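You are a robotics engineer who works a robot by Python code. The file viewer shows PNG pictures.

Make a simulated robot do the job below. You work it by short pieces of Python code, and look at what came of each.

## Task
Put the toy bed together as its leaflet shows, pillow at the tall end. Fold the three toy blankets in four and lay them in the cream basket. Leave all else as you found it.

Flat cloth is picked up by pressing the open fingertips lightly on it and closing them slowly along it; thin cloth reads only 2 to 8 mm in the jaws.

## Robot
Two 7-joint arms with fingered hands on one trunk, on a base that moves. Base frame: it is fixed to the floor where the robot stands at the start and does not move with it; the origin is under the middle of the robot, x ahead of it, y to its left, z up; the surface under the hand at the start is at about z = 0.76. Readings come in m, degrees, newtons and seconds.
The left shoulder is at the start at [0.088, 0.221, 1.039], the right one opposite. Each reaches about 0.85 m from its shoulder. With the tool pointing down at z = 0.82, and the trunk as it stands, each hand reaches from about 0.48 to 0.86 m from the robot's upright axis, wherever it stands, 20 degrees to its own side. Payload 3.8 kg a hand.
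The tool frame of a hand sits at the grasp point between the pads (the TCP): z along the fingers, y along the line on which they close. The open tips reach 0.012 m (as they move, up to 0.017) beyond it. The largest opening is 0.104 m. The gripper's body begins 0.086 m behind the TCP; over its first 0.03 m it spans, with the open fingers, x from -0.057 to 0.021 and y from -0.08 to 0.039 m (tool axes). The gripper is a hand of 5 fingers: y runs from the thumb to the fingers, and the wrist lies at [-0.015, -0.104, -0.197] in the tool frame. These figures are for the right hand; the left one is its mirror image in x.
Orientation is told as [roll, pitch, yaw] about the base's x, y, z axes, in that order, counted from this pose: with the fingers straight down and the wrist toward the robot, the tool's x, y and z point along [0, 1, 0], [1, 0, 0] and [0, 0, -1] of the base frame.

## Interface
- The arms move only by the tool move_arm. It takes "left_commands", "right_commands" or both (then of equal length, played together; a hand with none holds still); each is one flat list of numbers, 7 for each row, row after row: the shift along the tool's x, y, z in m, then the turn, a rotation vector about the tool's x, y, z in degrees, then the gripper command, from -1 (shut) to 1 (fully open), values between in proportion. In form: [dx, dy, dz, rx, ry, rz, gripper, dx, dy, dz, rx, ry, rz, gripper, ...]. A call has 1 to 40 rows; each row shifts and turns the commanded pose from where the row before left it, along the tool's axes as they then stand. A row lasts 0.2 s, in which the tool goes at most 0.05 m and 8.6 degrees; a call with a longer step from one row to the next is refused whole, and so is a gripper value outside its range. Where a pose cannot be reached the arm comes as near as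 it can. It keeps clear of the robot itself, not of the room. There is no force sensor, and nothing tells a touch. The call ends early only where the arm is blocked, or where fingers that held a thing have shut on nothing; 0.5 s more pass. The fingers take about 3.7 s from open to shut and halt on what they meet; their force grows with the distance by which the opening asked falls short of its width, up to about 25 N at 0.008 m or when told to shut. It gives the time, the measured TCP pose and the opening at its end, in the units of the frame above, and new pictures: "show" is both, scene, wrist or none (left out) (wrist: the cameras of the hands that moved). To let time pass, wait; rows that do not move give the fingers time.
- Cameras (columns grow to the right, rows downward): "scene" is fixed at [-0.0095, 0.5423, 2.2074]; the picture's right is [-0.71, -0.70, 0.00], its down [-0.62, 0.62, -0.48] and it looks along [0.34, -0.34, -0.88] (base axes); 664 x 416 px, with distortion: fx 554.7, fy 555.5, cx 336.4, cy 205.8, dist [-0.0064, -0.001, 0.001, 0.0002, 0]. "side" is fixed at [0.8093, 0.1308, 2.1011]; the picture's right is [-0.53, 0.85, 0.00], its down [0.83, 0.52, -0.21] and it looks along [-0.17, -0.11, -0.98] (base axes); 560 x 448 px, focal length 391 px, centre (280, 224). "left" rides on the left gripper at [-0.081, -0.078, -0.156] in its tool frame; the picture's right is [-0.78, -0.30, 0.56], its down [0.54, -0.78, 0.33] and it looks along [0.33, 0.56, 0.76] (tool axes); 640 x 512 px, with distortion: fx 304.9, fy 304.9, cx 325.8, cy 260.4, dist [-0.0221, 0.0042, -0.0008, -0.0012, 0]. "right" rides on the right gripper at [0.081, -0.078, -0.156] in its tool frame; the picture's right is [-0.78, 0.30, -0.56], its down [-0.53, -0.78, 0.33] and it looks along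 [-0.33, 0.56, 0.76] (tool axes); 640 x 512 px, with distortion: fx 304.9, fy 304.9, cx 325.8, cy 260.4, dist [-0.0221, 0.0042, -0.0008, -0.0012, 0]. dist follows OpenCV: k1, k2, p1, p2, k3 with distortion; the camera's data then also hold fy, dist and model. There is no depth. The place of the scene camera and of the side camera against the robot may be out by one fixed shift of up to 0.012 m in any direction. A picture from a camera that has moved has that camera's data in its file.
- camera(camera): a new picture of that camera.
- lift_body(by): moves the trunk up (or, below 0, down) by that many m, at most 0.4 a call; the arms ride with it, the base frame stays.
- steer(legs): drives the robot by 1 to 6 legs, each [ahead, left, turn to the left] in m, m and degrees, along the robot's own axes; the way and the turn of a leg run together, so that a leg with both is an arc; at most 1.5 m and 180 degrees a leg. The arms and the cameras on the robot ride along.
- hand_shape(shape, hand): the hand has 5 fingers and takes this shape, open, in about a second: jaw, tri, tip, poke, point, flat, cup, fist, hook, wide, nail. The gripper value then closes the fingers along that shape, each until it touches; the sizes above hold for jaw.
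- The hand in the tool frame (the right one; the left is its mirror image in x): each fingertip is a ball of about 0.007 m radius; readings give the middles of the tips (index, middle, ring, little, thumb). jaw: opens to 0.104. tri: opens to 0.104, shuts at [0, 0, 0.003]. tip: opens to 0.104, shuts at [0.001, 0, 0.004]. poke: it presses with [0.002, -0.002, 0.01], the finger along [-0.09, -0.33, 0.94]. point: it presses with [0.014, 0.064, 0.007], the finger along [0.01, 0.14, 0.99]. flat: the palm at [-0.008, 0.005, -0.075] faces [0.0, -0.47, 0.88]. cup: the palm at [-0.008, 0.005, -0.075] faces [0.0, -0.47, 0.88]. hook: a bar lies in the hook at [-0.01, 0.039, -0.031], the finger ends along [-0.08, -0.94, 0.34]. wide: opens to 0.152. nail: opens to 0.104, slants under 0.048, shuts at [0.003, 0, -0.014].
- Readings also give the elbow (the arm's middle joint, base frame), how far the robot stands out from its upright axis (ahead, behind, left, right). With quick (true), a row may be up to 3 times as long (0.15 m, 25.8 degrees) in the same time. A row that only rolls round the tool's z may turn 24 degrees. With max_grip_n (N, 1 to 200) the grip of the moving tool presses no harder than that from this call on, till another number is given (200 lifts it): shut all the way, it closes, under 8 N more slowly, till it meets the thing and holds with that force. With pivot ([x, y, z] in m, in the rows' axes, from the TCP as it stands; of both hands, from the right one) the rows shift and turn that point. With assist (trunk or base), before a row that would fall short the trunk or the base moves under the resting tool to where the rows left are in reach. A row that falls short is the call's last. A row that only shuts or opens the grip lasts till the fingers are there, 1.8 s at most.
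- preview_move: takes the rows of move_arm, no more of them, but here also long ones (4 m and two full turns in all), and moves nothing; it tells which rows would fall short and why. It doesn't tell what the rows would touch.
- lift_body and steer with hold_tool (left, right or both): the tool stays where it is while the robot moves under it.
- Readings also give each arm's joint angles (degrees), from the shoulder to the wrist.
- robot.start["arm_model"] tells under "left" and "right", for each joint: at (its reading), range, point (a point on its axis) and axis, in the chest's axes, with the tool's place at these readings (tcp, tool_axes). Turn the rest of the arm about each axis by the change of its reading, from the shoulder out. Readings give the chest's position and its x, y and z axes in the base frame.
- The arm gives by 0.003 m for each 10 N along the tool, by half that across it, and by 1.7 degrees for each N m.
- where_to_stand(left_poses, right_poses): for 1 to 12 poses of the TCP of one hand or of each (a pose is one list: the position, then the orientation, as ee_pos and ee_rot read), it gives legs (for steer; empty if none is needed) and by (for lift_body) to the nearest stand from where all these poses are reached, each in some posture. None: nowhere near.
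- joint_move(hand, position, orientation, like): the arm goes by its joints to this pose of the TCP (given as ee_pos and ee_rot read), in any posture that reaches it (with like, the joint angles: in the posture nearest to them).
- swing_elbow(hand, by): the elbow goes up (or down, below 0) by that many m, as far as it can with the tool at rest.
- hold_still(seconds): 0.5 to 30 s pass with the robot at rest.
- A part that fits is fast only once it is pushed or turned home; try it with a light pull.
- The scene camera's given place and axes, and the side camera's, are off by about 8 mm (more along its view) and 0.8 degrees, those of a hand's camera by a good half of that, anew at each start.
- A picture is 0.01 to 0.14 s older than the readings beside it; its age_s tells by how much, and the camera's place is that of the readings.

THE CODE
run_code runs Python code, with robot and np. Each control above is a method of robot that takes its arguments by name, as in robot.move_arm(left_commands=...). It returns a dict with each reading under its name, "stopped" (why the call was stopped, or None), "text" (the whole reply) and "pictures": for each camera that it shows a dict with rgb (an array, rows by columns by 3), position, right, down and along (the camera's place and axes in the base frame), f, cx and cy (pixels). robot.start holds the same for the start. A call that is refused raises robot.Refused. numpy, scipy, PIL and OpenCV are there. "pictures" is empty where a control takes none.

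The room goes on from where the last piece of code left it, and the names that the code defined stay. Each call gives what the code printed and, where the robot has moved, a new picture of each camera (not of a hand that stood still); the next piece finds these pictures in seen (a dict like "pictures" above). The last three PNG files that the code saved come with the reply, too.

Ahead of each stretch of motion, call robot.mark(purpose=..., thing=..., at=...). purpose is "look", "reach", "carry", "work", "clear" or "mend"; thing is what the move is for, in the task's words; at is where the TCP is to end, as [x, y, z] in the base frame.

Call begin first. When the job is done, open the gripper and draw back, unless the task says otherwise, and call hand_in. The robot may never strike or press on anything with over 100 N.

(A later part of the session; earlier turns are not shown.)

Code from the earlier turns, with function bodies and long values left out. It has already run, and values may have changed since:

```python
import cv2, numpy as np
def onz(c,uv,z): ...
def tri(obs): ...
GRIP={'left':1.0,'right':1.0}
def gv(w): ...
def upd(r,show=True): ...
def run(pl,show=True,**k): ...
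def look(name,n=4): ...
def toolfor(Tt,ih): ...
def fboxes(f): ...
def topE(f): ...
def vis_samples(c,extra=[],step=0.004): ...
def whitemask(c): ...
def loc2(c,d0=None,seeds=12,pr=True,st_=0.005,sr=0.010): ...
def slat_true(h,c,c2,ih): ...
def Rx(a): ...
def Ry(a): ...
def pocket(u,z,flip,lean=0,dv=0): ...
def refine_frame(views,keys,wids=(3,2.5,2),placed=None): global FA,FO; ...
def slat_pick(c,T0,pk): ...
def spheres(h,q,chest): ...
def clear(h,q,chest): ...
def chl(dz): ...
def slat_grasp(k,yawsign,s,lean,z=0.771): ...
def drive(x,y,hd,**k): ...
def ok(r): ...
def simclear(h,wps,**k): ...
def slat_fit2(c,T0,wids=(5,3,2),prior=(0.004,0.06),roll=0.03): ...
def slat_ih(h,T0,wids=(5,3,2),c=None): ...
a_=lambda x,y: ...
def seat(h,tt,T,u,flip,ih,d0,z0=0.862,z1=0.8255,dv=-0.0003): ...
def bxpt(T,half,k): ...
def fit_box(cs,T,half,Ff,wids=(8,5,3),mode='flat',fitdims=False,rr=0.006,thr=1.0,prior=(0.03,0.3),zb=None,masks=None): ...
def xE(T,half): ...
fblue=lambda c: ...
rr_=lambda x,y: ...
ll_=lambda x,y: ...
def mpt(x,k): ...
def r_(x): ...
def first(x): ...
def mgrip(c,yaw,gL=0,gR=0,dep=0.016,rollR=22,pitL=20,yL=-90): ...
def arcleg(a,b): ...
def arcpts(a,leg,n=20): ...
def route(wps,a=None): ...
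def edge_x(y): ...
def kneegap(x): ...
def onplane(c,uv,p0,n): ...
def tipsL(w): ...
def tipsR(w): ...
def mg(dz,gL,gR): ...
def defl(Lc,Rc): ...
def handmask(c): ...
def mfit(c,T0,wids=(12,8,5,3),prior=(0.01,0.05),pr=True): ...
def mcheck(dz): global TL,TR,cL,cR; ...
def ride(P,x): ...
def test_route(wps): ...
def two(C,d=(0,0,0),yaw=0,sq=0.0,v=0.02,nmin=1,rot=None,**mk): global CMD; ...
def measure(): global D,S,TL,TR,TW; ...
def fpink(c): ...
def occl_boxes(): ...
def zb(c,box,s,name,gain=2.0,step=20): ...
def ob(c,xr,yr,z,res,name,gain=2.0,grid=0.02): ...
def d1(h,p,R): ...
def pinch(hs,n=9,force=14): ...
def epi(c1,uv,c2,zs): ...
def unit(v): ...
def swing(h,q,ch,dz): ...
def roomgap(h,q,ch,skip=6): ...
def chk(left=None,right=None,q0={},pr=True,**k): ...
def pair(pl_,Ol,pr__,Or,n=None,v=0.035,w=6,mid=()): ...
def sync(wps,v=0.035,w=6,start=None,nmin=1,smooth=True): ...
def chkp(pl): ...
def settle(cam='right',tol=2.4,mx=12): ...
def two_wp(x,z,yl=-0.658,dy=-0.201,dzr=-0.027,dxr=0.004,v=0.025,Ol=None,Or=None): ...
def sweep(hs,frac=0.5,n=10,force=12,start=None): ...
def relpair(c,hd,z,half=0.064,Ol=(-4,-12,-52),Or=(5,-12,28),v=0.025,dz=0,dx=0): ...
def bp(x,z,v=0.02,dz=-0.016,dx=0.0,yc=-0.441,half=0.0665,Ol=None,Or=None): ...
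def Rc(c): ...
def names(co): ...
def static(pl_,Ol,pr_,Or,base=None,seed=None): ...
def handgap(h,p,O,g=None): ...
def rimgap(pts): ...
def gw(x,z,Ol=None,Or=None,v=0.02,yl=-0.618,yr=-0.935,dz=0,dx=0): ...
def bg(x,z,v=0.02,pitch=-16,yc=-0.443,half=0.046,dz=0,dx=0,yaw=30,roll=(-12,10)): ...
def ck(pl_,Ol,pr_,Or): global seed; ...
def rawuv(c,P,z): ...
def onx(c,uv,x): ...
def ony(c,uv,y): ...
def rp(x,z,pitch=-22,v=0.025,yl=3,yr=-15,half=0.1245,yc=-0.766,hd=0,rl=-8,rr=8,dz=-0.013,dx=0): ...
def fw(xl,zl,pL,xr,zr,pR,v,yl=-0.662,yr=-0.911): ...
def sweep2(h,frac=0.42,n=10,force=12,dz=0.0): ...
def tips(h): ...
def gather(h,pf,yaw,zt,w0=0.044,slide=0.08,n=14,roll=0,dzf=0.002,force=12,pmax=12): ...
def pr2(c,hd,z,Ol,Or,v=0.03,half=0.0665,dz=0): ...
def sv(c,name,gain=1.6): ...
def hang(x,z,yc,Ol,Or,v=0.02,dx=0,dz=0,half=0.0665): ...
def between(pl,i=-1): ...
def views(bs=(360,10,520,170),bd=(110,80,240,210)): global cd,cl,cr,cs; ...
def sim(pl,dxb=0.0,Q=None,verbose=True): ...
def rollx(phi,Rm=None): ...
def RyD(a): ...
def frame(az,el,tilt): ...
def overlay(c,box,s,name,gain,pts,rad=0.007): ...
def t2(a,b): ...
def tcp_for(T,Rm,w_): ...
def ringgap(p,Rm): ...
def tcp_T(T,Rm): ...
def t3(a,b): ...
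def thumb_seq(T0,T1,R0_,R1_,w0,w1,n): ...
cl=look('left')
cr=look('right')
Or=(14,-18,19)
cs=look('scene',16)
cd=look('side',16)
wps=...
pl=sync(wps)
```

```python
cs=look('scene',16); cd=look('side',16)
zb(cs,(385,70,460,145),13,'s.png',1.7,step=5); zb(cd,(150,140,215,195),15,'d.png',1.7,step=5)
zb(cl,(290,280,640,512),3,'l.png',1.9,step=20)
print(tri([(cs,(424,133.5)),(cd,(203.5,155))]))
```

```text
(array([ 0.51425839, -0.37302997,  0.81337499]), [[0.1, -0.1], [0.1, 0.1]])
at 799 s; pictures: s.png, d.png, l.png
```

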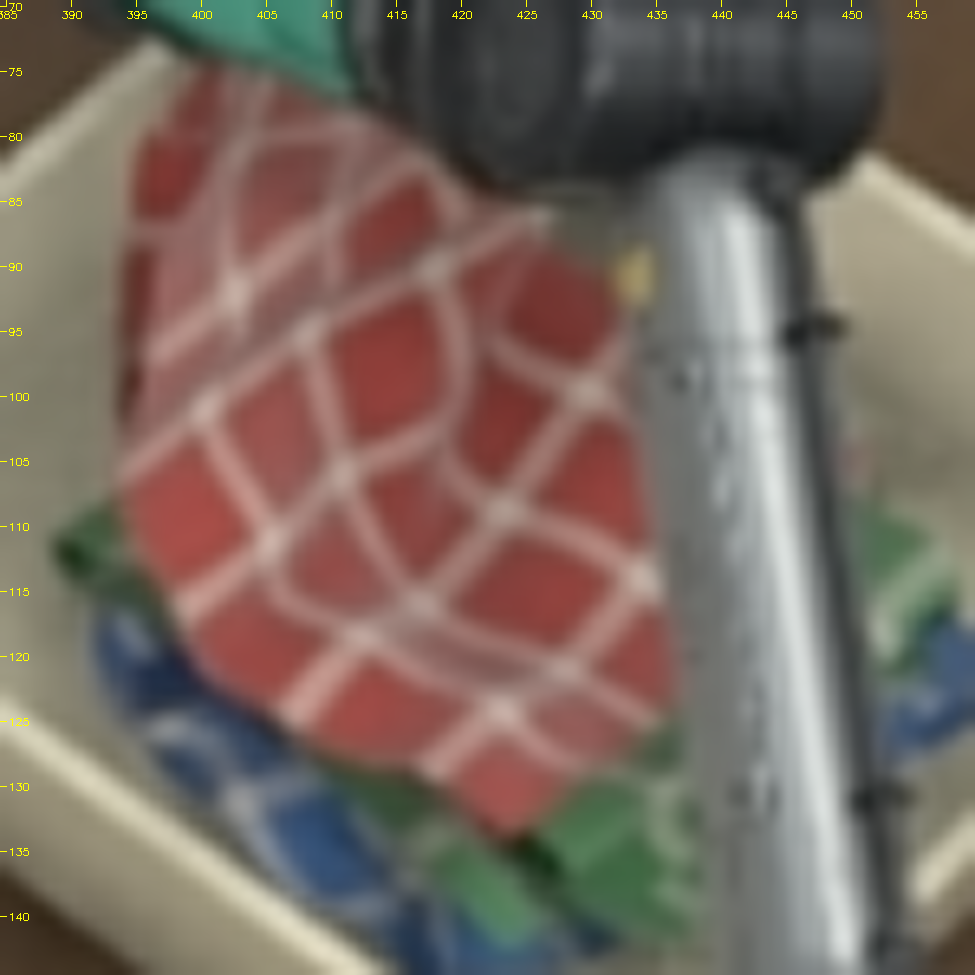

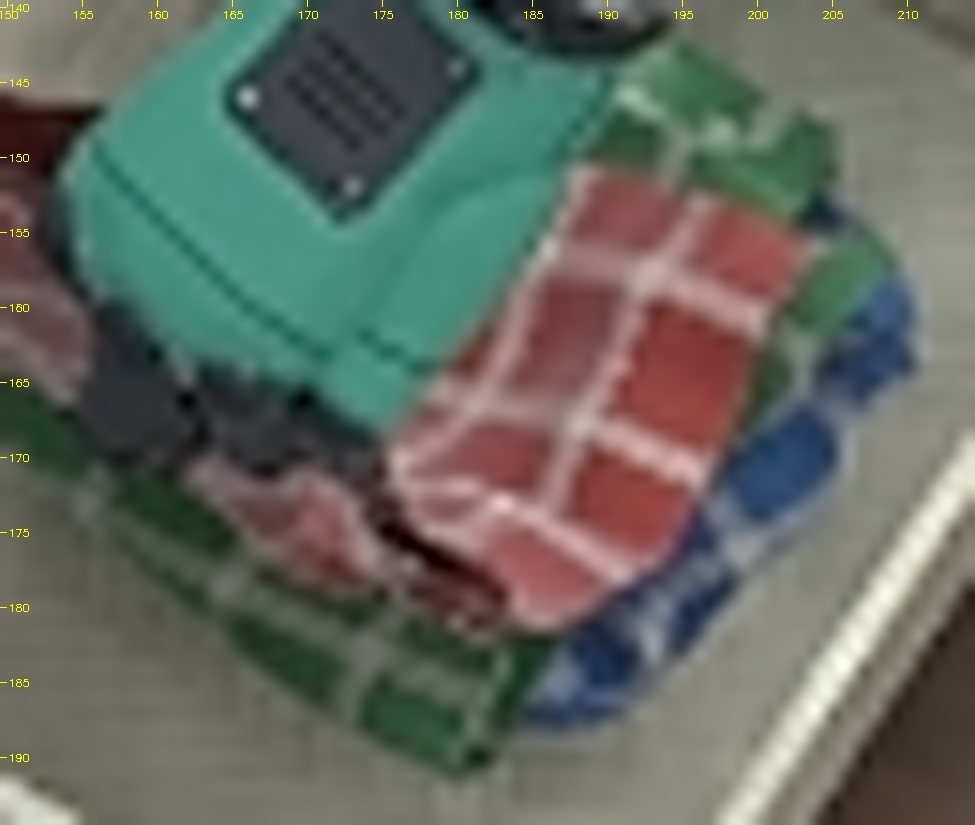

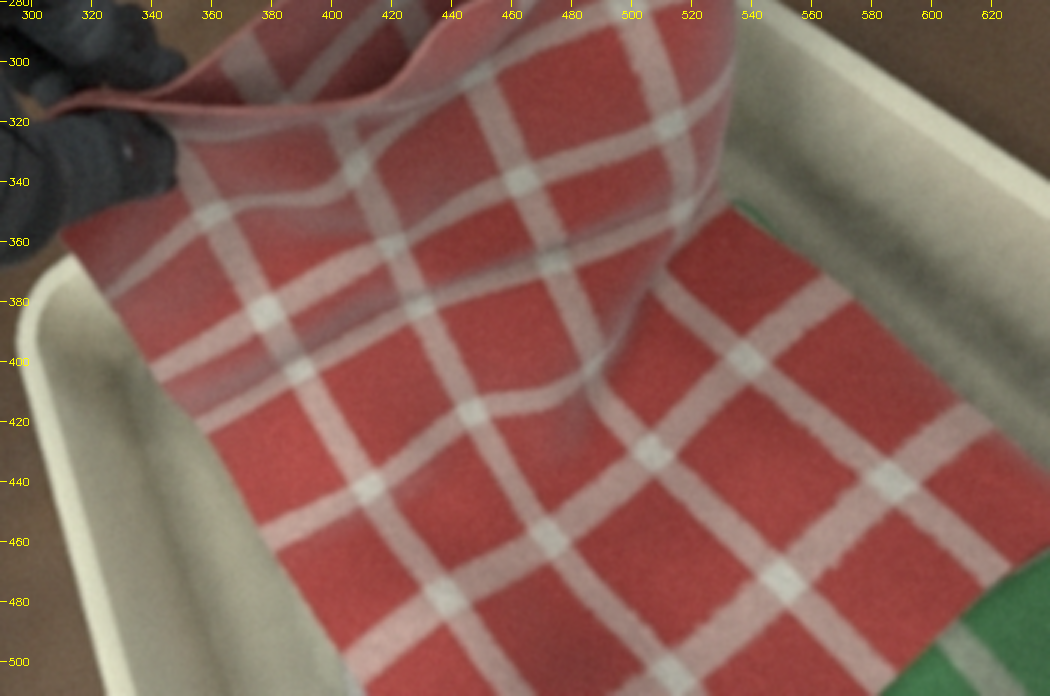

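```python
for z in (0.80,0.81):
    print(z,'scene right corner',onz(cs,(450,105),z).round(3))
    print(' left cam near edge',onz(cl,[(588,511),(626,474),(639,464)],z).round(3).tolist())
    print(' left cam right edge',onz(cl,[(533,348),(572,377),(620,421),(639,437)],z).round(3).tolist())
    print(' right cam near edge',onz(cr,[(0,465),(30,487),(68,511)],z).round(3).tolist())
    print(' right cam right edge',onz(cr,[(236,432),(212,470),(183,511)],z).round(3).tolist())
ob(cl,(0.46,0.72),(-0.58,-0.32),0.805,0.0004,'l.png',1.8); ob(cr,(0.46,0.72),(-0.58,-0.32),0.805,0.0004,'r.png',1.8); ob(cs,(0.46,0.72),(-0.58,-0.32),0.805,0.0004,'s.png',1.6)
```

```text
0.8 scene right corner [ 0.534 -0.526  0.8  ]
 left cam near edge [[0.522, -0.478, 0.8], [0.529, -0.514, 0.8], [0.53, -0.525, 0.8]]
 left cam right edge [[0.63, -0.532, 0.8], [0.594, -0.538, 0.8], [0.554, -0.538, 0.8], [0.542, -0.539, 0.8]]
 right cam near edge [[0.515, -0.414, 0.8], [0.518, -0.441, 0.8], [0.523, -0.472, 0.8]]
 right cam right edge [[0.635, -0.53, 0.8], [0.599, -0.534, 0.8], [0.566, -0.536, 0.8]]
0.81 scene right corner [ 0.53  -0.518  0.81 ]
 left cam near edge [[0.521, -0.476, 0.81], [0.528, -0.511, 0.81], [0.529, -0.522, 0.81]]
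 left cam right edge [[0.626, -0.529, 0.81], [0.591, -0.534, 0.81], [0.553, -0.535, 0.81], [0.541, -0.536, 0.81]]
 right cam near edge [[0.515, -0.418, 0.81], [0.518, -0.443, 0.81], [0.523, -0.474, 0.81]]
 right cam right edge [[0.631, -0.53, 0.81], [0.597, -0.534, 0.81], [0.565, -0.536, 0.81]]
at 799 s; pictures: l.png, r.png, s.png
```

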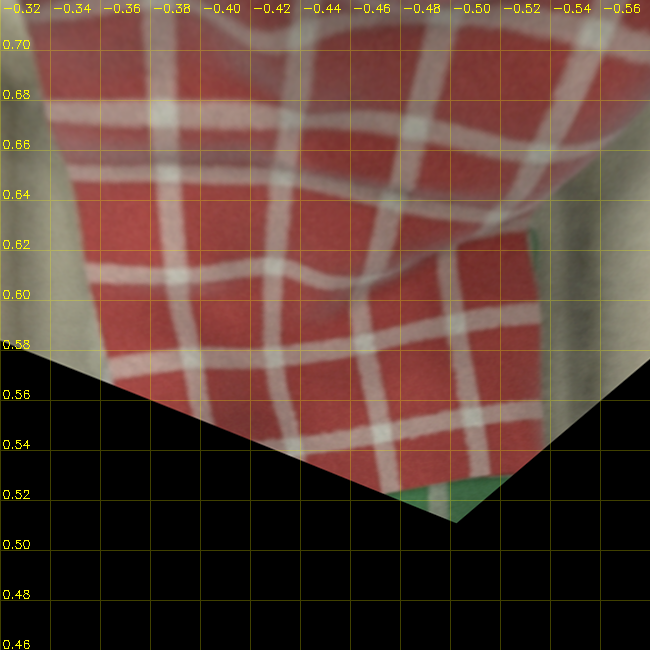

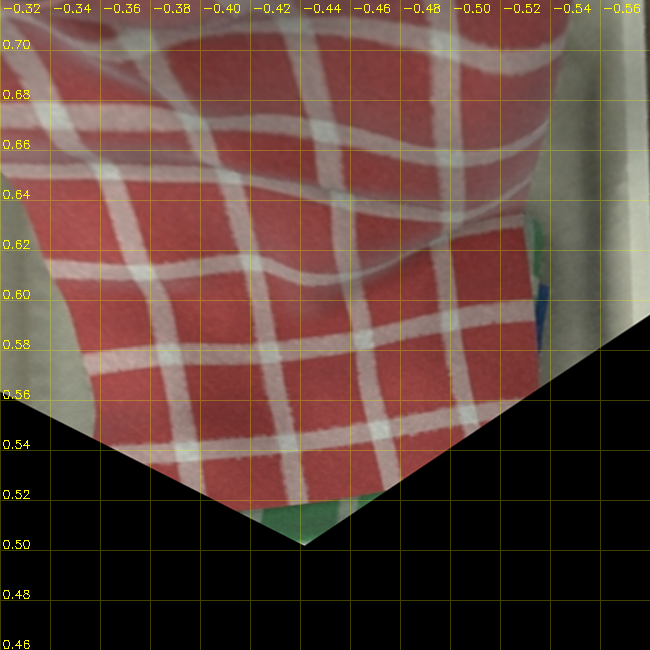

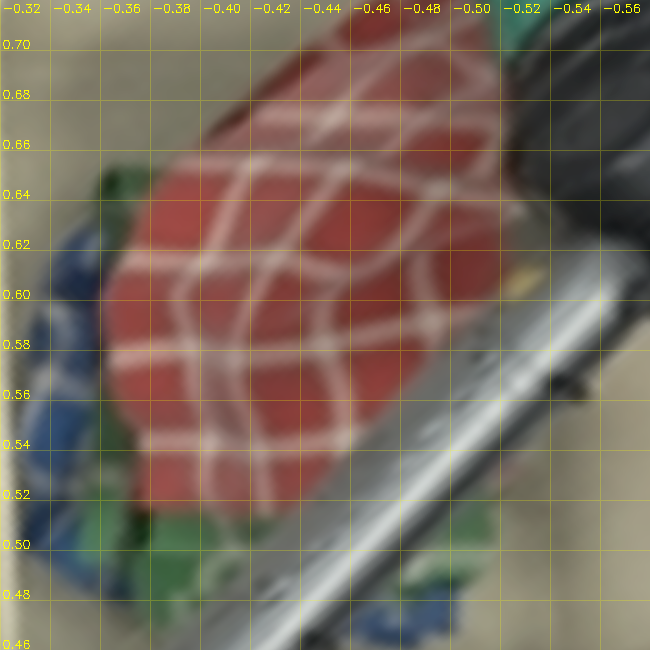

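```python
OlE=(-12,-13,-8); OrE=(12,-13,22)
pLE=np.array([0.524,-0.402,0.827]); pRE=np.array([0.541,-0.529,0.826])
print('rim gaps end',rimgap(handgap('left',pLE,OlE)),rimgap(handgap('right',pRE,OrE)))
wps=[((0.672,-0.395,0.944),(-12,-17,-7),(0.684,-0.522,0.946),(14,-18,19),0.022),
     ((0.684,-0.388,0.922),(-12,-17,-7),(0.699,-0.515,0.922),(14,-18,19),0.02),
     ((0.650,-0.390,0.926),(-12,-16,-7),(0.667,-0.517,0.926),(13,-16,20),0.022),
     ((0.586,-0.396,0.888),(-12,-14,-8),(0.603,-0.523,0.888),(12,-14,21),0.022)]
pl=sync(wps); m=chkp(pl)
print([round(rimgap(handgap(h,p,O)),3) for h in pl for p,O,g in pl[h]])
```

```text
rim gaps end 0.03997580229706085 0.023515909394214468
11 rows; gaps L,R,between, -err [ 0.141  0.141  0.046 -0.   ] {'left': ([87.0, 27.0, -63.0, 81.0, 47.0, -58.0, 44.0], [0.21, -0.11, 0.97]), 'right': ([93.0, 36.0, -70.0, 76.0, 70.0, -48.0, 23.0], [0.22, -0.81, 1.0])}
hand distance [0.126  0.1282 0.1281]
[np.float64(0.186), np.float64(0.18), np.float64(0.167), np.float64(0.154), np.float64(0.138), np.float64(0.126), np.float64(0.129), np.float64(0.131), np.float64(0.128), np.float64(0.12), np.float64(0.109), np.float64(0.101), np.float64(0.177), np.float64(0.17), np.float64(0.156), np.float64(0.143), np.float64(0.127), np.float64(0.115), np.float64(0.118), np.float64(0.12), np.float64(0.116), np.float64(0.106), np.float64(0.092), np.float64(0.084)]
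at 799 s; pictures: none, as the robot has not moved
```

```python
robot.mark(purpose='work',thing='red blanket',at=[0.586,-0.396,0.888])
run(pl); views(bs=(370,50,480,160),bd=(130,110,230,210))
```

```text
t 801.4 stopped: None base [-0.1309, -0.4525, 2.1] chest [-0.0836, -0.4489, 1.0533]
  left [0.5866, -0.3963, 0.8883] [-12.0, -14.2, -7.8] w 0.0 q [86.8, 26.3, -62.0, 81.3, 45.7, -58.6, 44.4] elb [0.2062, -0.112, 0.9679]
  right [0.6038, -0.5233, 0.8875] [11.8, -14.1, 20.7] w 0.0025 q [94.3, 36.7, -71.9, 76.6, 70.9, -46.9, 24.1] elb [0.2159, -0.812, 1.0029]
   ["left joints allow a turn about the tool's z of: [80.0, -90.0]", "right joints allow a turn about the tool's z of: [100.0, -60.0]"]
settle 0 1
at 802 s; pictures: scene, right, left, side, w.png, s.png, d.png
```

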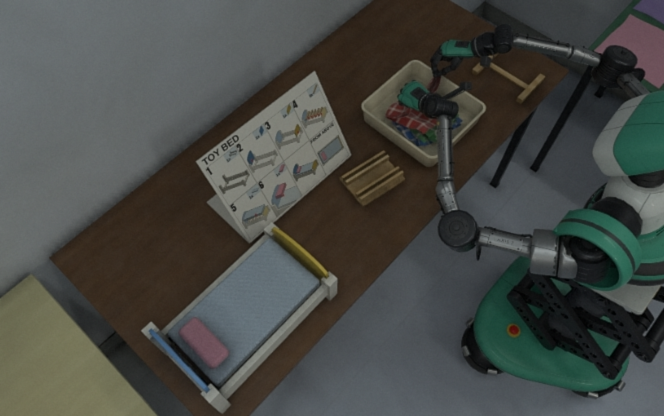

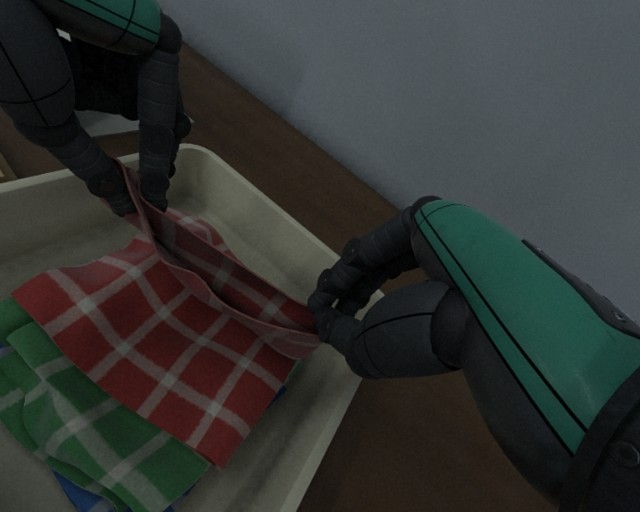

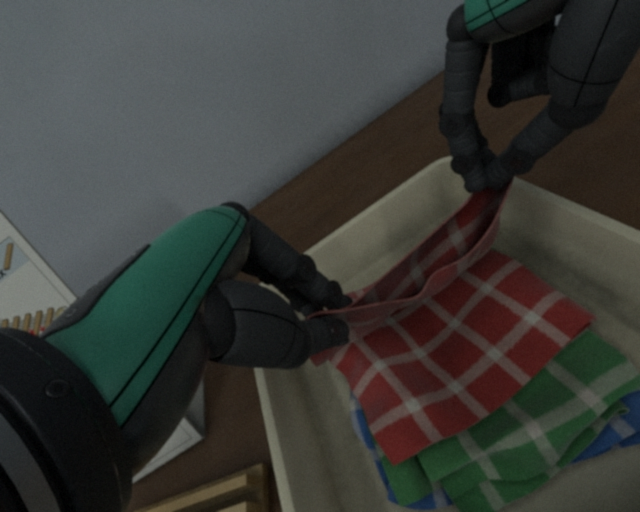

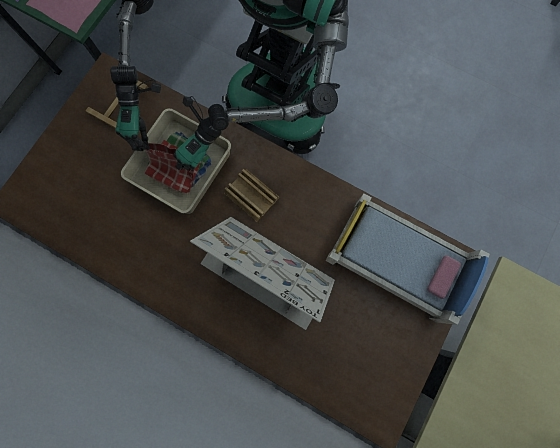

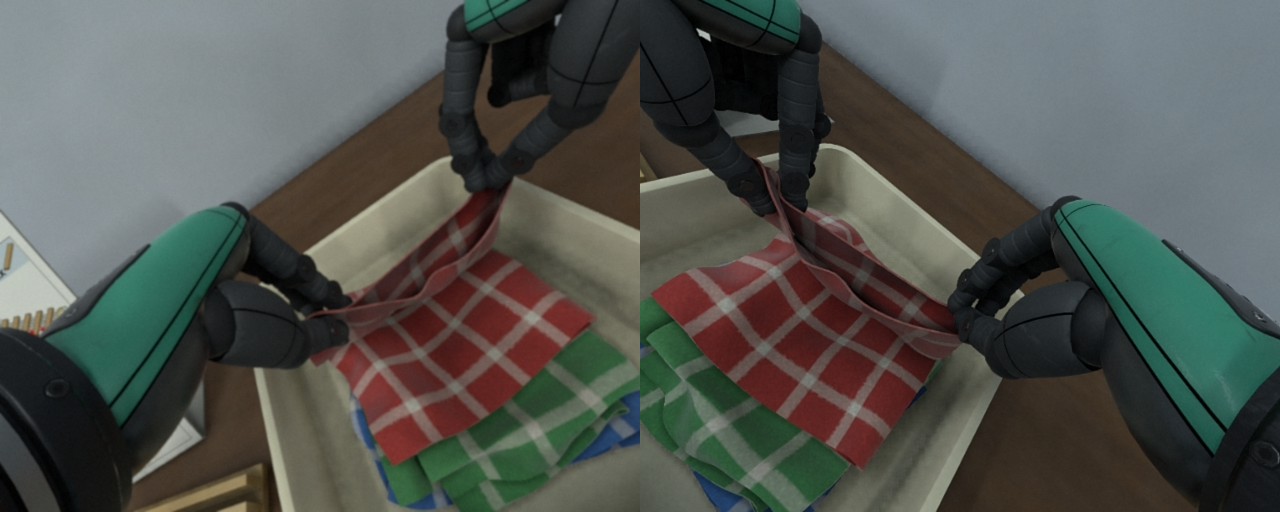

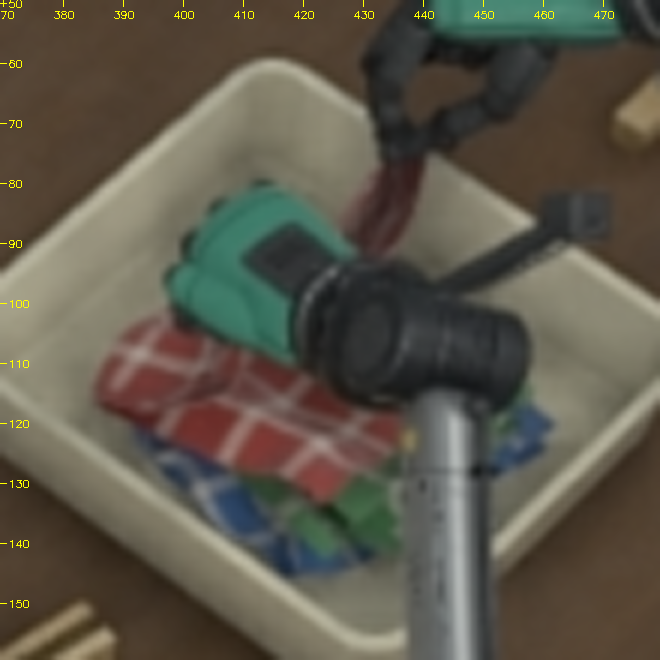

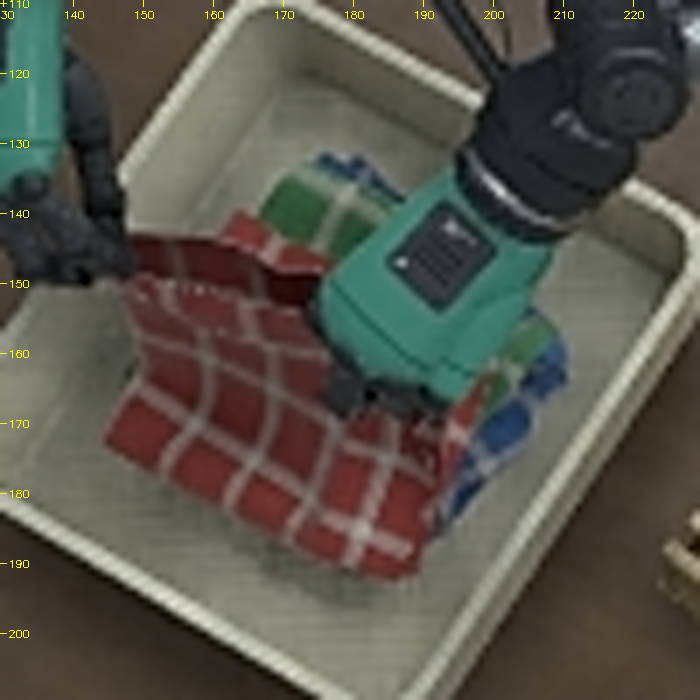

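```python
zb(cl,(330,200,640,490),3,'l.png',1.9,step=20); zb(cr,(0,200,330,490),3,'r.png',1.9,step=20); zb(look('side',16),(138,135,212,200),13,'d.png',1.8,step=5)
print('left near',tri([(cl,(393,464)),(cr,(12,293))]))
print('right near',tri([(cl,(594,319)),(cr,(222,469))]))
```

```text
left near (array([ 0.51300488, -0.37860092,  0.82802026]), [[-1.1, -1.5], [-1.6, 1.3]])
right near (array([ 0.53318221, -0.536466  ,  0.79573506]), [[-0.0, -0.0], [-0.0, 0.0]])
at 802 s; pictures: l.png, r.png, d.png
```

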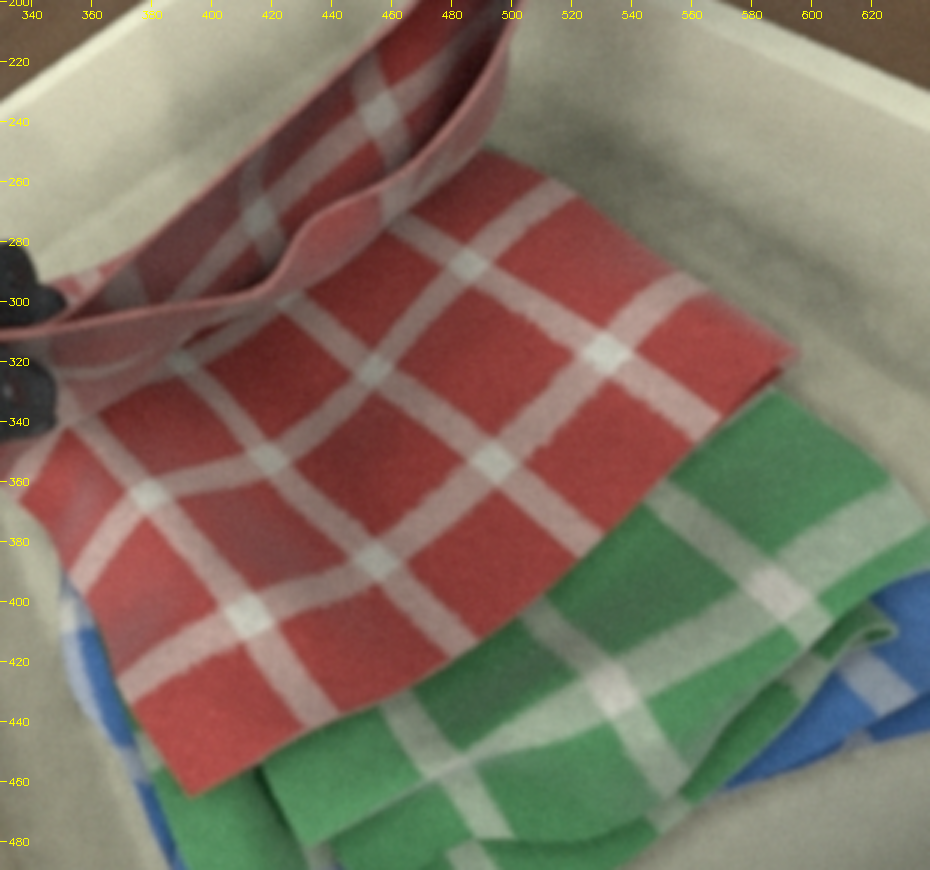

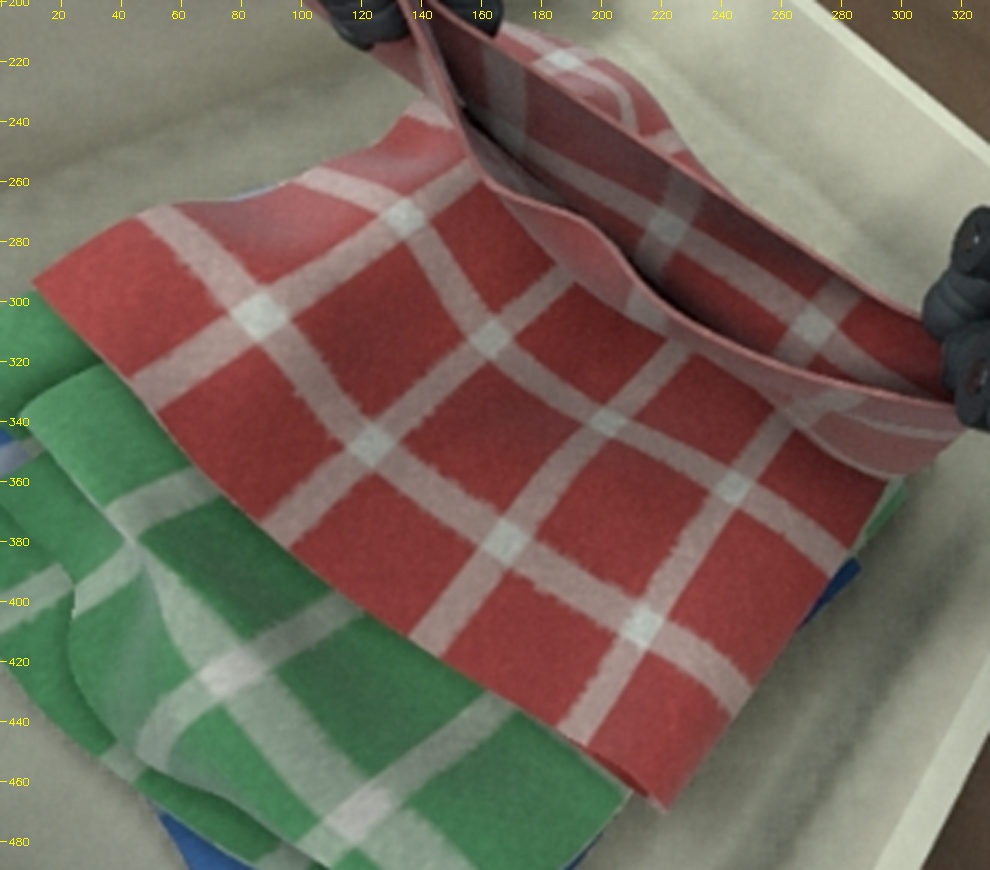

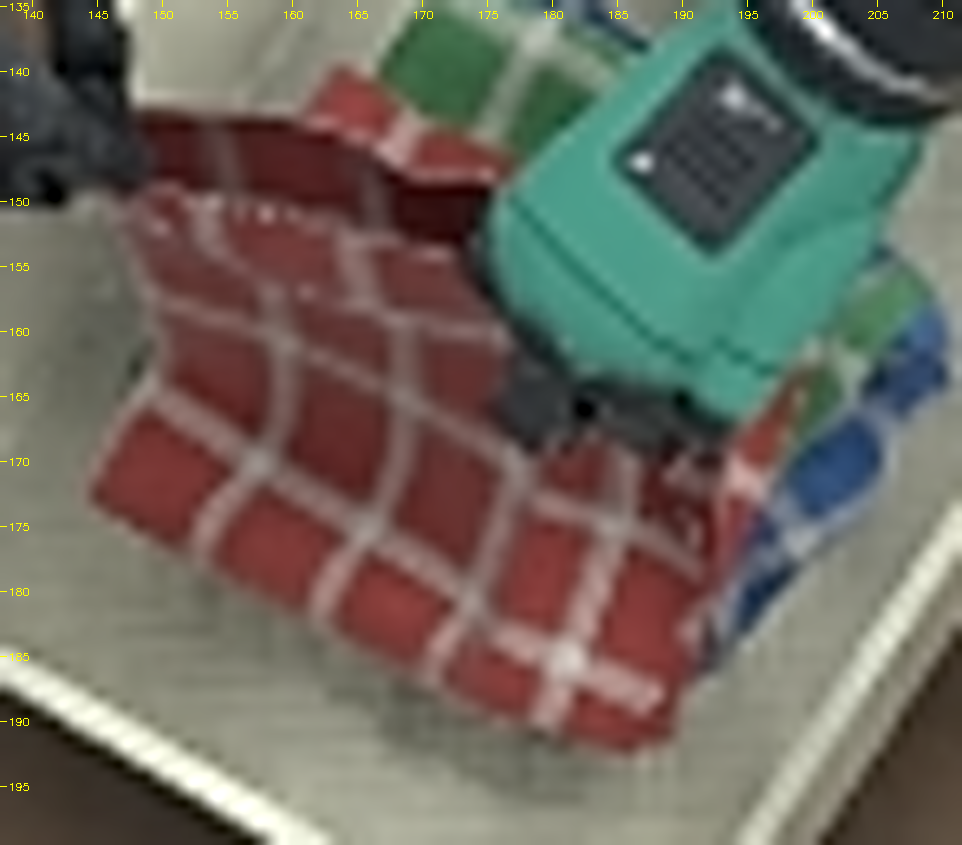

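```python
pLE=np.array([0.524,-0.401,0.835]); pRE=np.array([0.542,-0.528,0.820])
print('rim gaps end',rimgap(handgap('left',pLE,OlE)),rimgap(handgap('right',pRE,OrE)))
wps=[((0.545,-0.399,0.863),OlE,(0.562,-0.526,0.858),OrE,0.02),
     ((0.525,-0.401,0.846),OlE,(0.543,-0.528,0.836),OrE,0.015),
     (pLE,OlE,pRE,OrE,0.012)]
pl=sync(wps); m=chkp(pl)
robot.mark(purpose='work',thing='red blanket',at=pLE.tolist())
if m[0]>0.02 and m[1]>0.02 and m[2]>0.02:
    run(pl); views(bs=(370,50,480,160),bd=(130,110,230,210))
```

```text
rim gaps end 0.04476404393626289 0.019215032654597314
7 rows; gaps L,R,between, -err [ 0.09   0.076  0.044 -0.   ] {'left': ([79.0, 33.0, -64.0, 97.0, 39.0, -60.0, 54.0], [0.18, -0.08, 0.94]), 'right': ([85.0, 46.0, -73.0, 93.0, 62.0, -43.0, 33.0], [0.18, -0.85, 0.97])}
hand distance [0.1281 0.1291 0.1291]
t 803.5 stopped: None base [-0.1309, -0.4525, 2.1] chest [-0.0837, -0.449, 1.0532]
  left [0.5234, -0.4011, 0.8344] [-12.2, -13.1, -7.9] w 0.0 q [78.8, 33.7, -64.4, 97.4, 38.6, -59.7, 54.6] elb [0.177, -0.0789, 0.9381]
  right [0.5412, -0.5281, 0.8208] [12.2, -13.0, 22.1] w 0.0025 q [86.7, 46.5, -74.7, 92.9, 63.2, -42.1, 33.3] elb [0.1821, -0.8531, 0.9781]
   ["left joints allow a turn about the tool's z of: [120.0, -130.0]", "right joints allow a turn about the tool's z of: [140.0, -90.0]"]
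settle 3 0
at 804 s; pictures: scene, right, left, side, w.png, s.png, d.png
```

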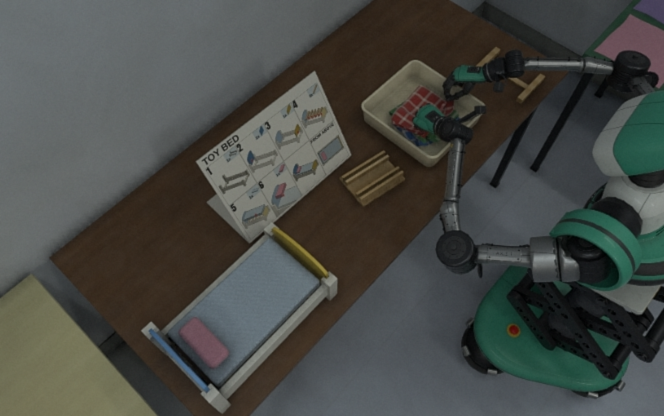

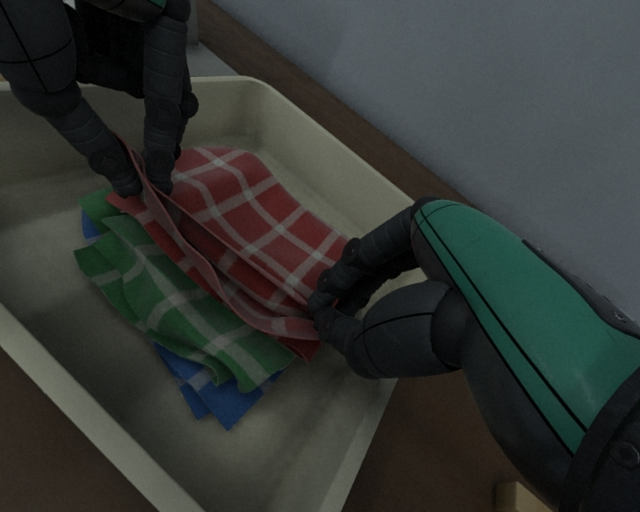

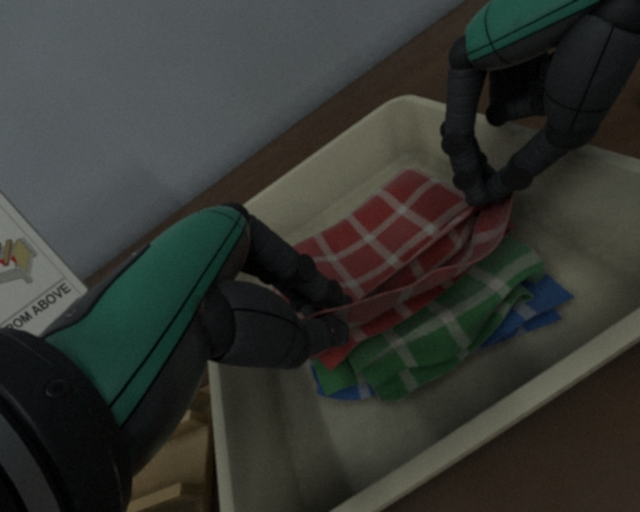

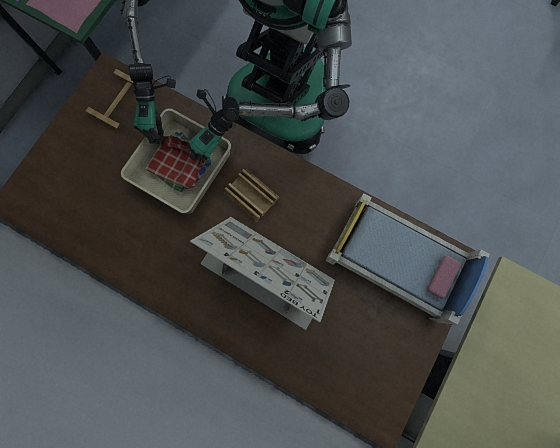

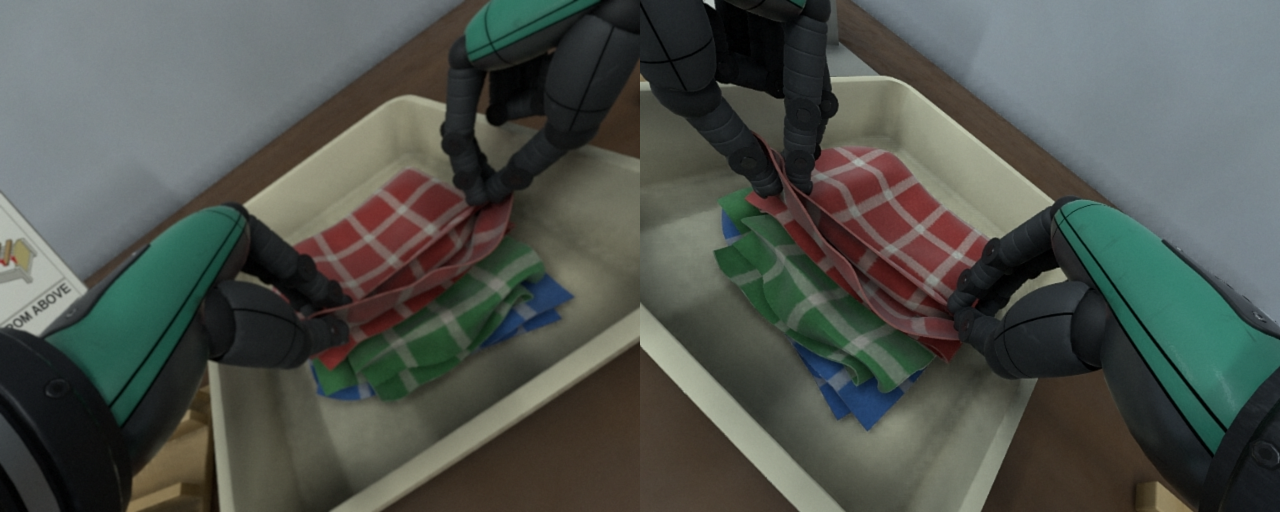

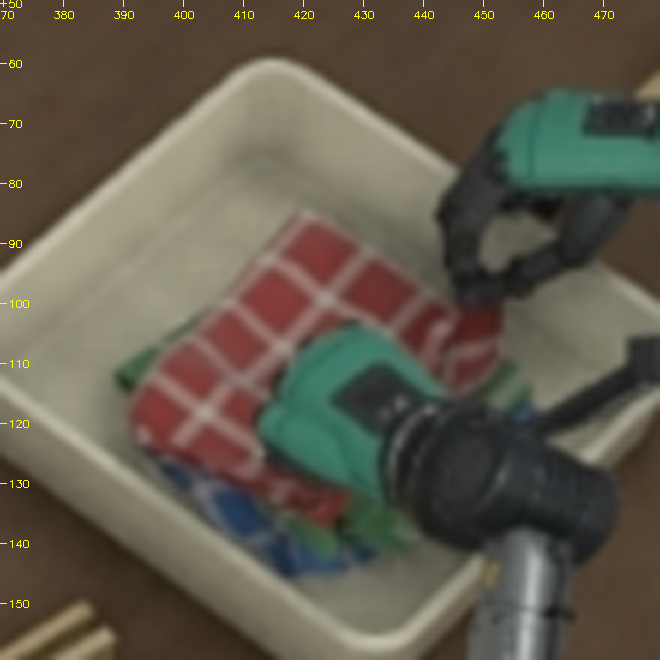

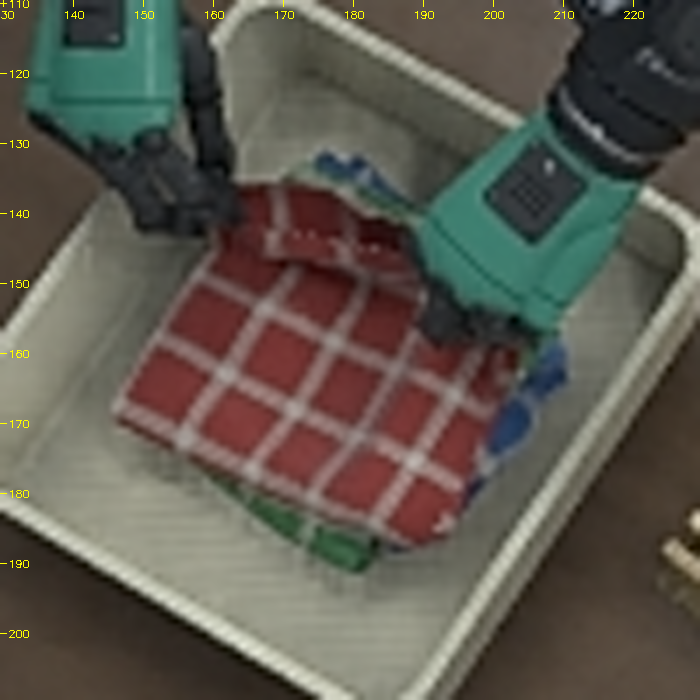

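```python
zb(cl,(280,150,590,420),3,'l.png',1.9,step=20); zb(cr,(60,120,380,440),3,'r.png',1.9,step=20)
cd=look('side',16); ob(cd,(0.46,0.72),(-0.58,-0.32),0.812,0.0004,'d.png',1.7)
```

```text
at 804 s; pictures: l.png, r.png, d.png
```

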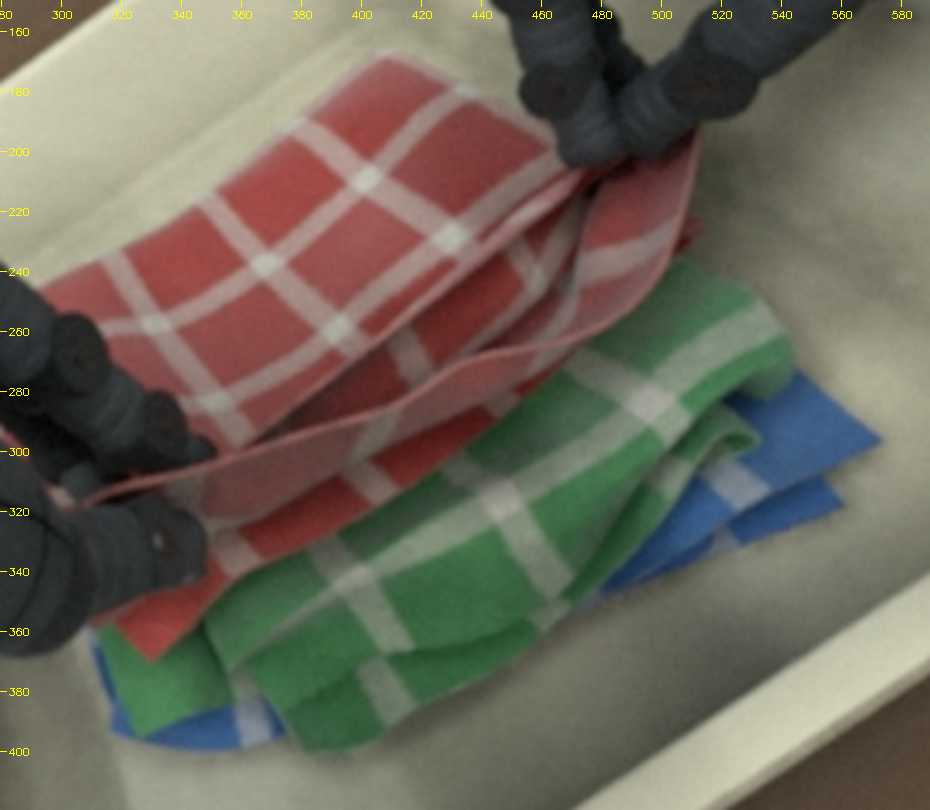

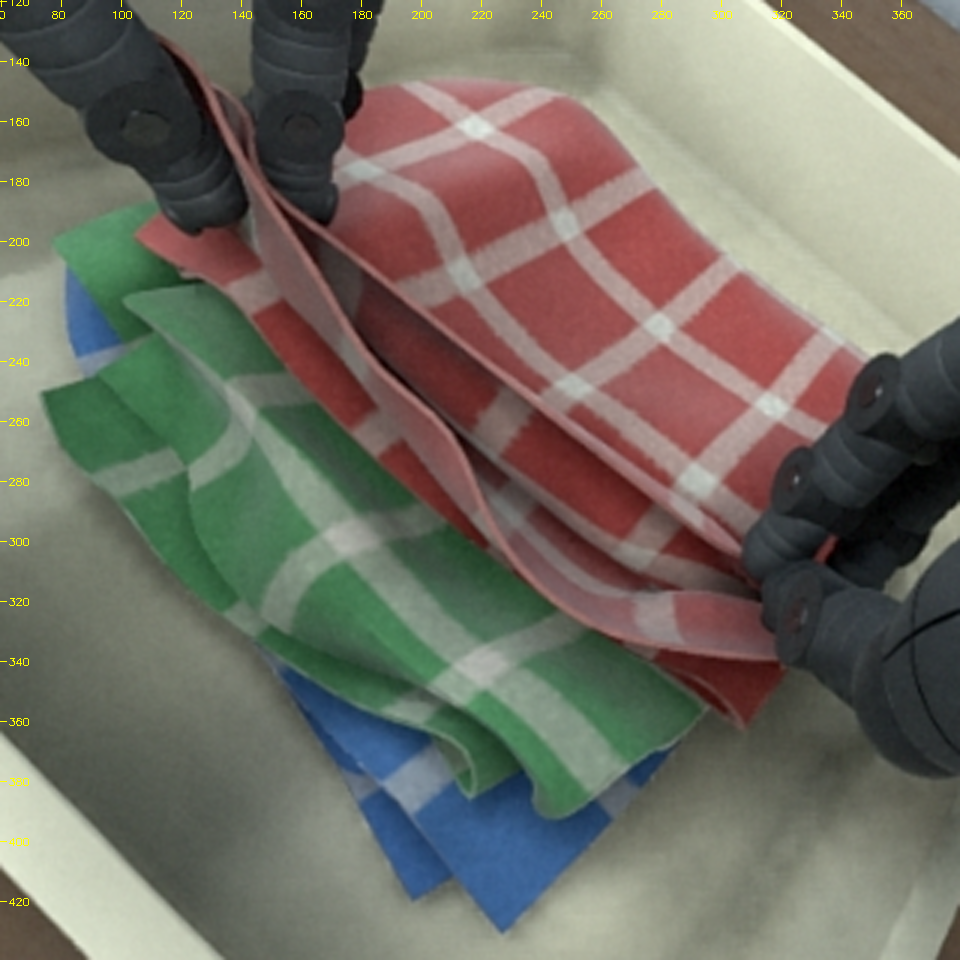

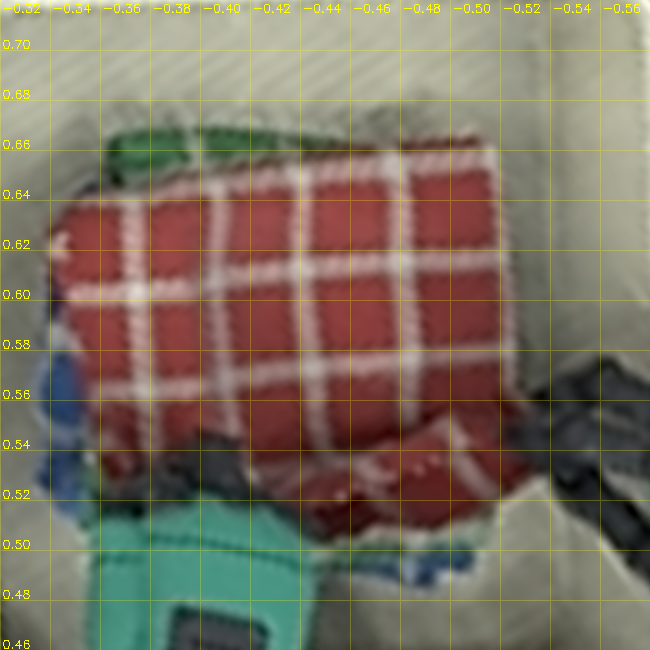

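```python
robot.mark(purpose='clear',thing='red blanket',at=[0.498,-0.385,0.915])
g=gv(0.026)
r=robot.move_arm(left_commands=[0,0,0,0,0,0,g],right_commands=[0,0,0,0,0,0,g]); GRIP['left']=g; GRIP['right']=g; upd(r)
views(bs=(370,50,480,160),bd=(130,110,230,210))
```

```text
t 804.9 stopped: None base [-0.1309, -0.4525, 2.1] chest [-0.0836, -0.449, 1.0532]
  left [0.5237, -0.4004, 0.8352] [-12.2, -13.1, -8.0] w 0.0263 q [78.9, 33.8, -64.3, 97.4, 38.8, -59.7, 54.4] elb [0.177, -0.078, 0.9381]
  right [0.5417, -0.5286, 0.8201] [12.2, -12.9, 22.0] w 0.0252 q [86.7, 46.4, -74.8, 92.8, 63.1, -42.1, 33.4] elb [0.1821, -0.8531, 0.9781]
   ["left joints allow a turn about the tool's z of: [120.0, -130.0]", "right joints allow a turn about the tool's z of: [140.0, -90.0]"]
settle 0 0
at 805 s; pictures: scene, right, left, side, w.png, s.png, d.png
```

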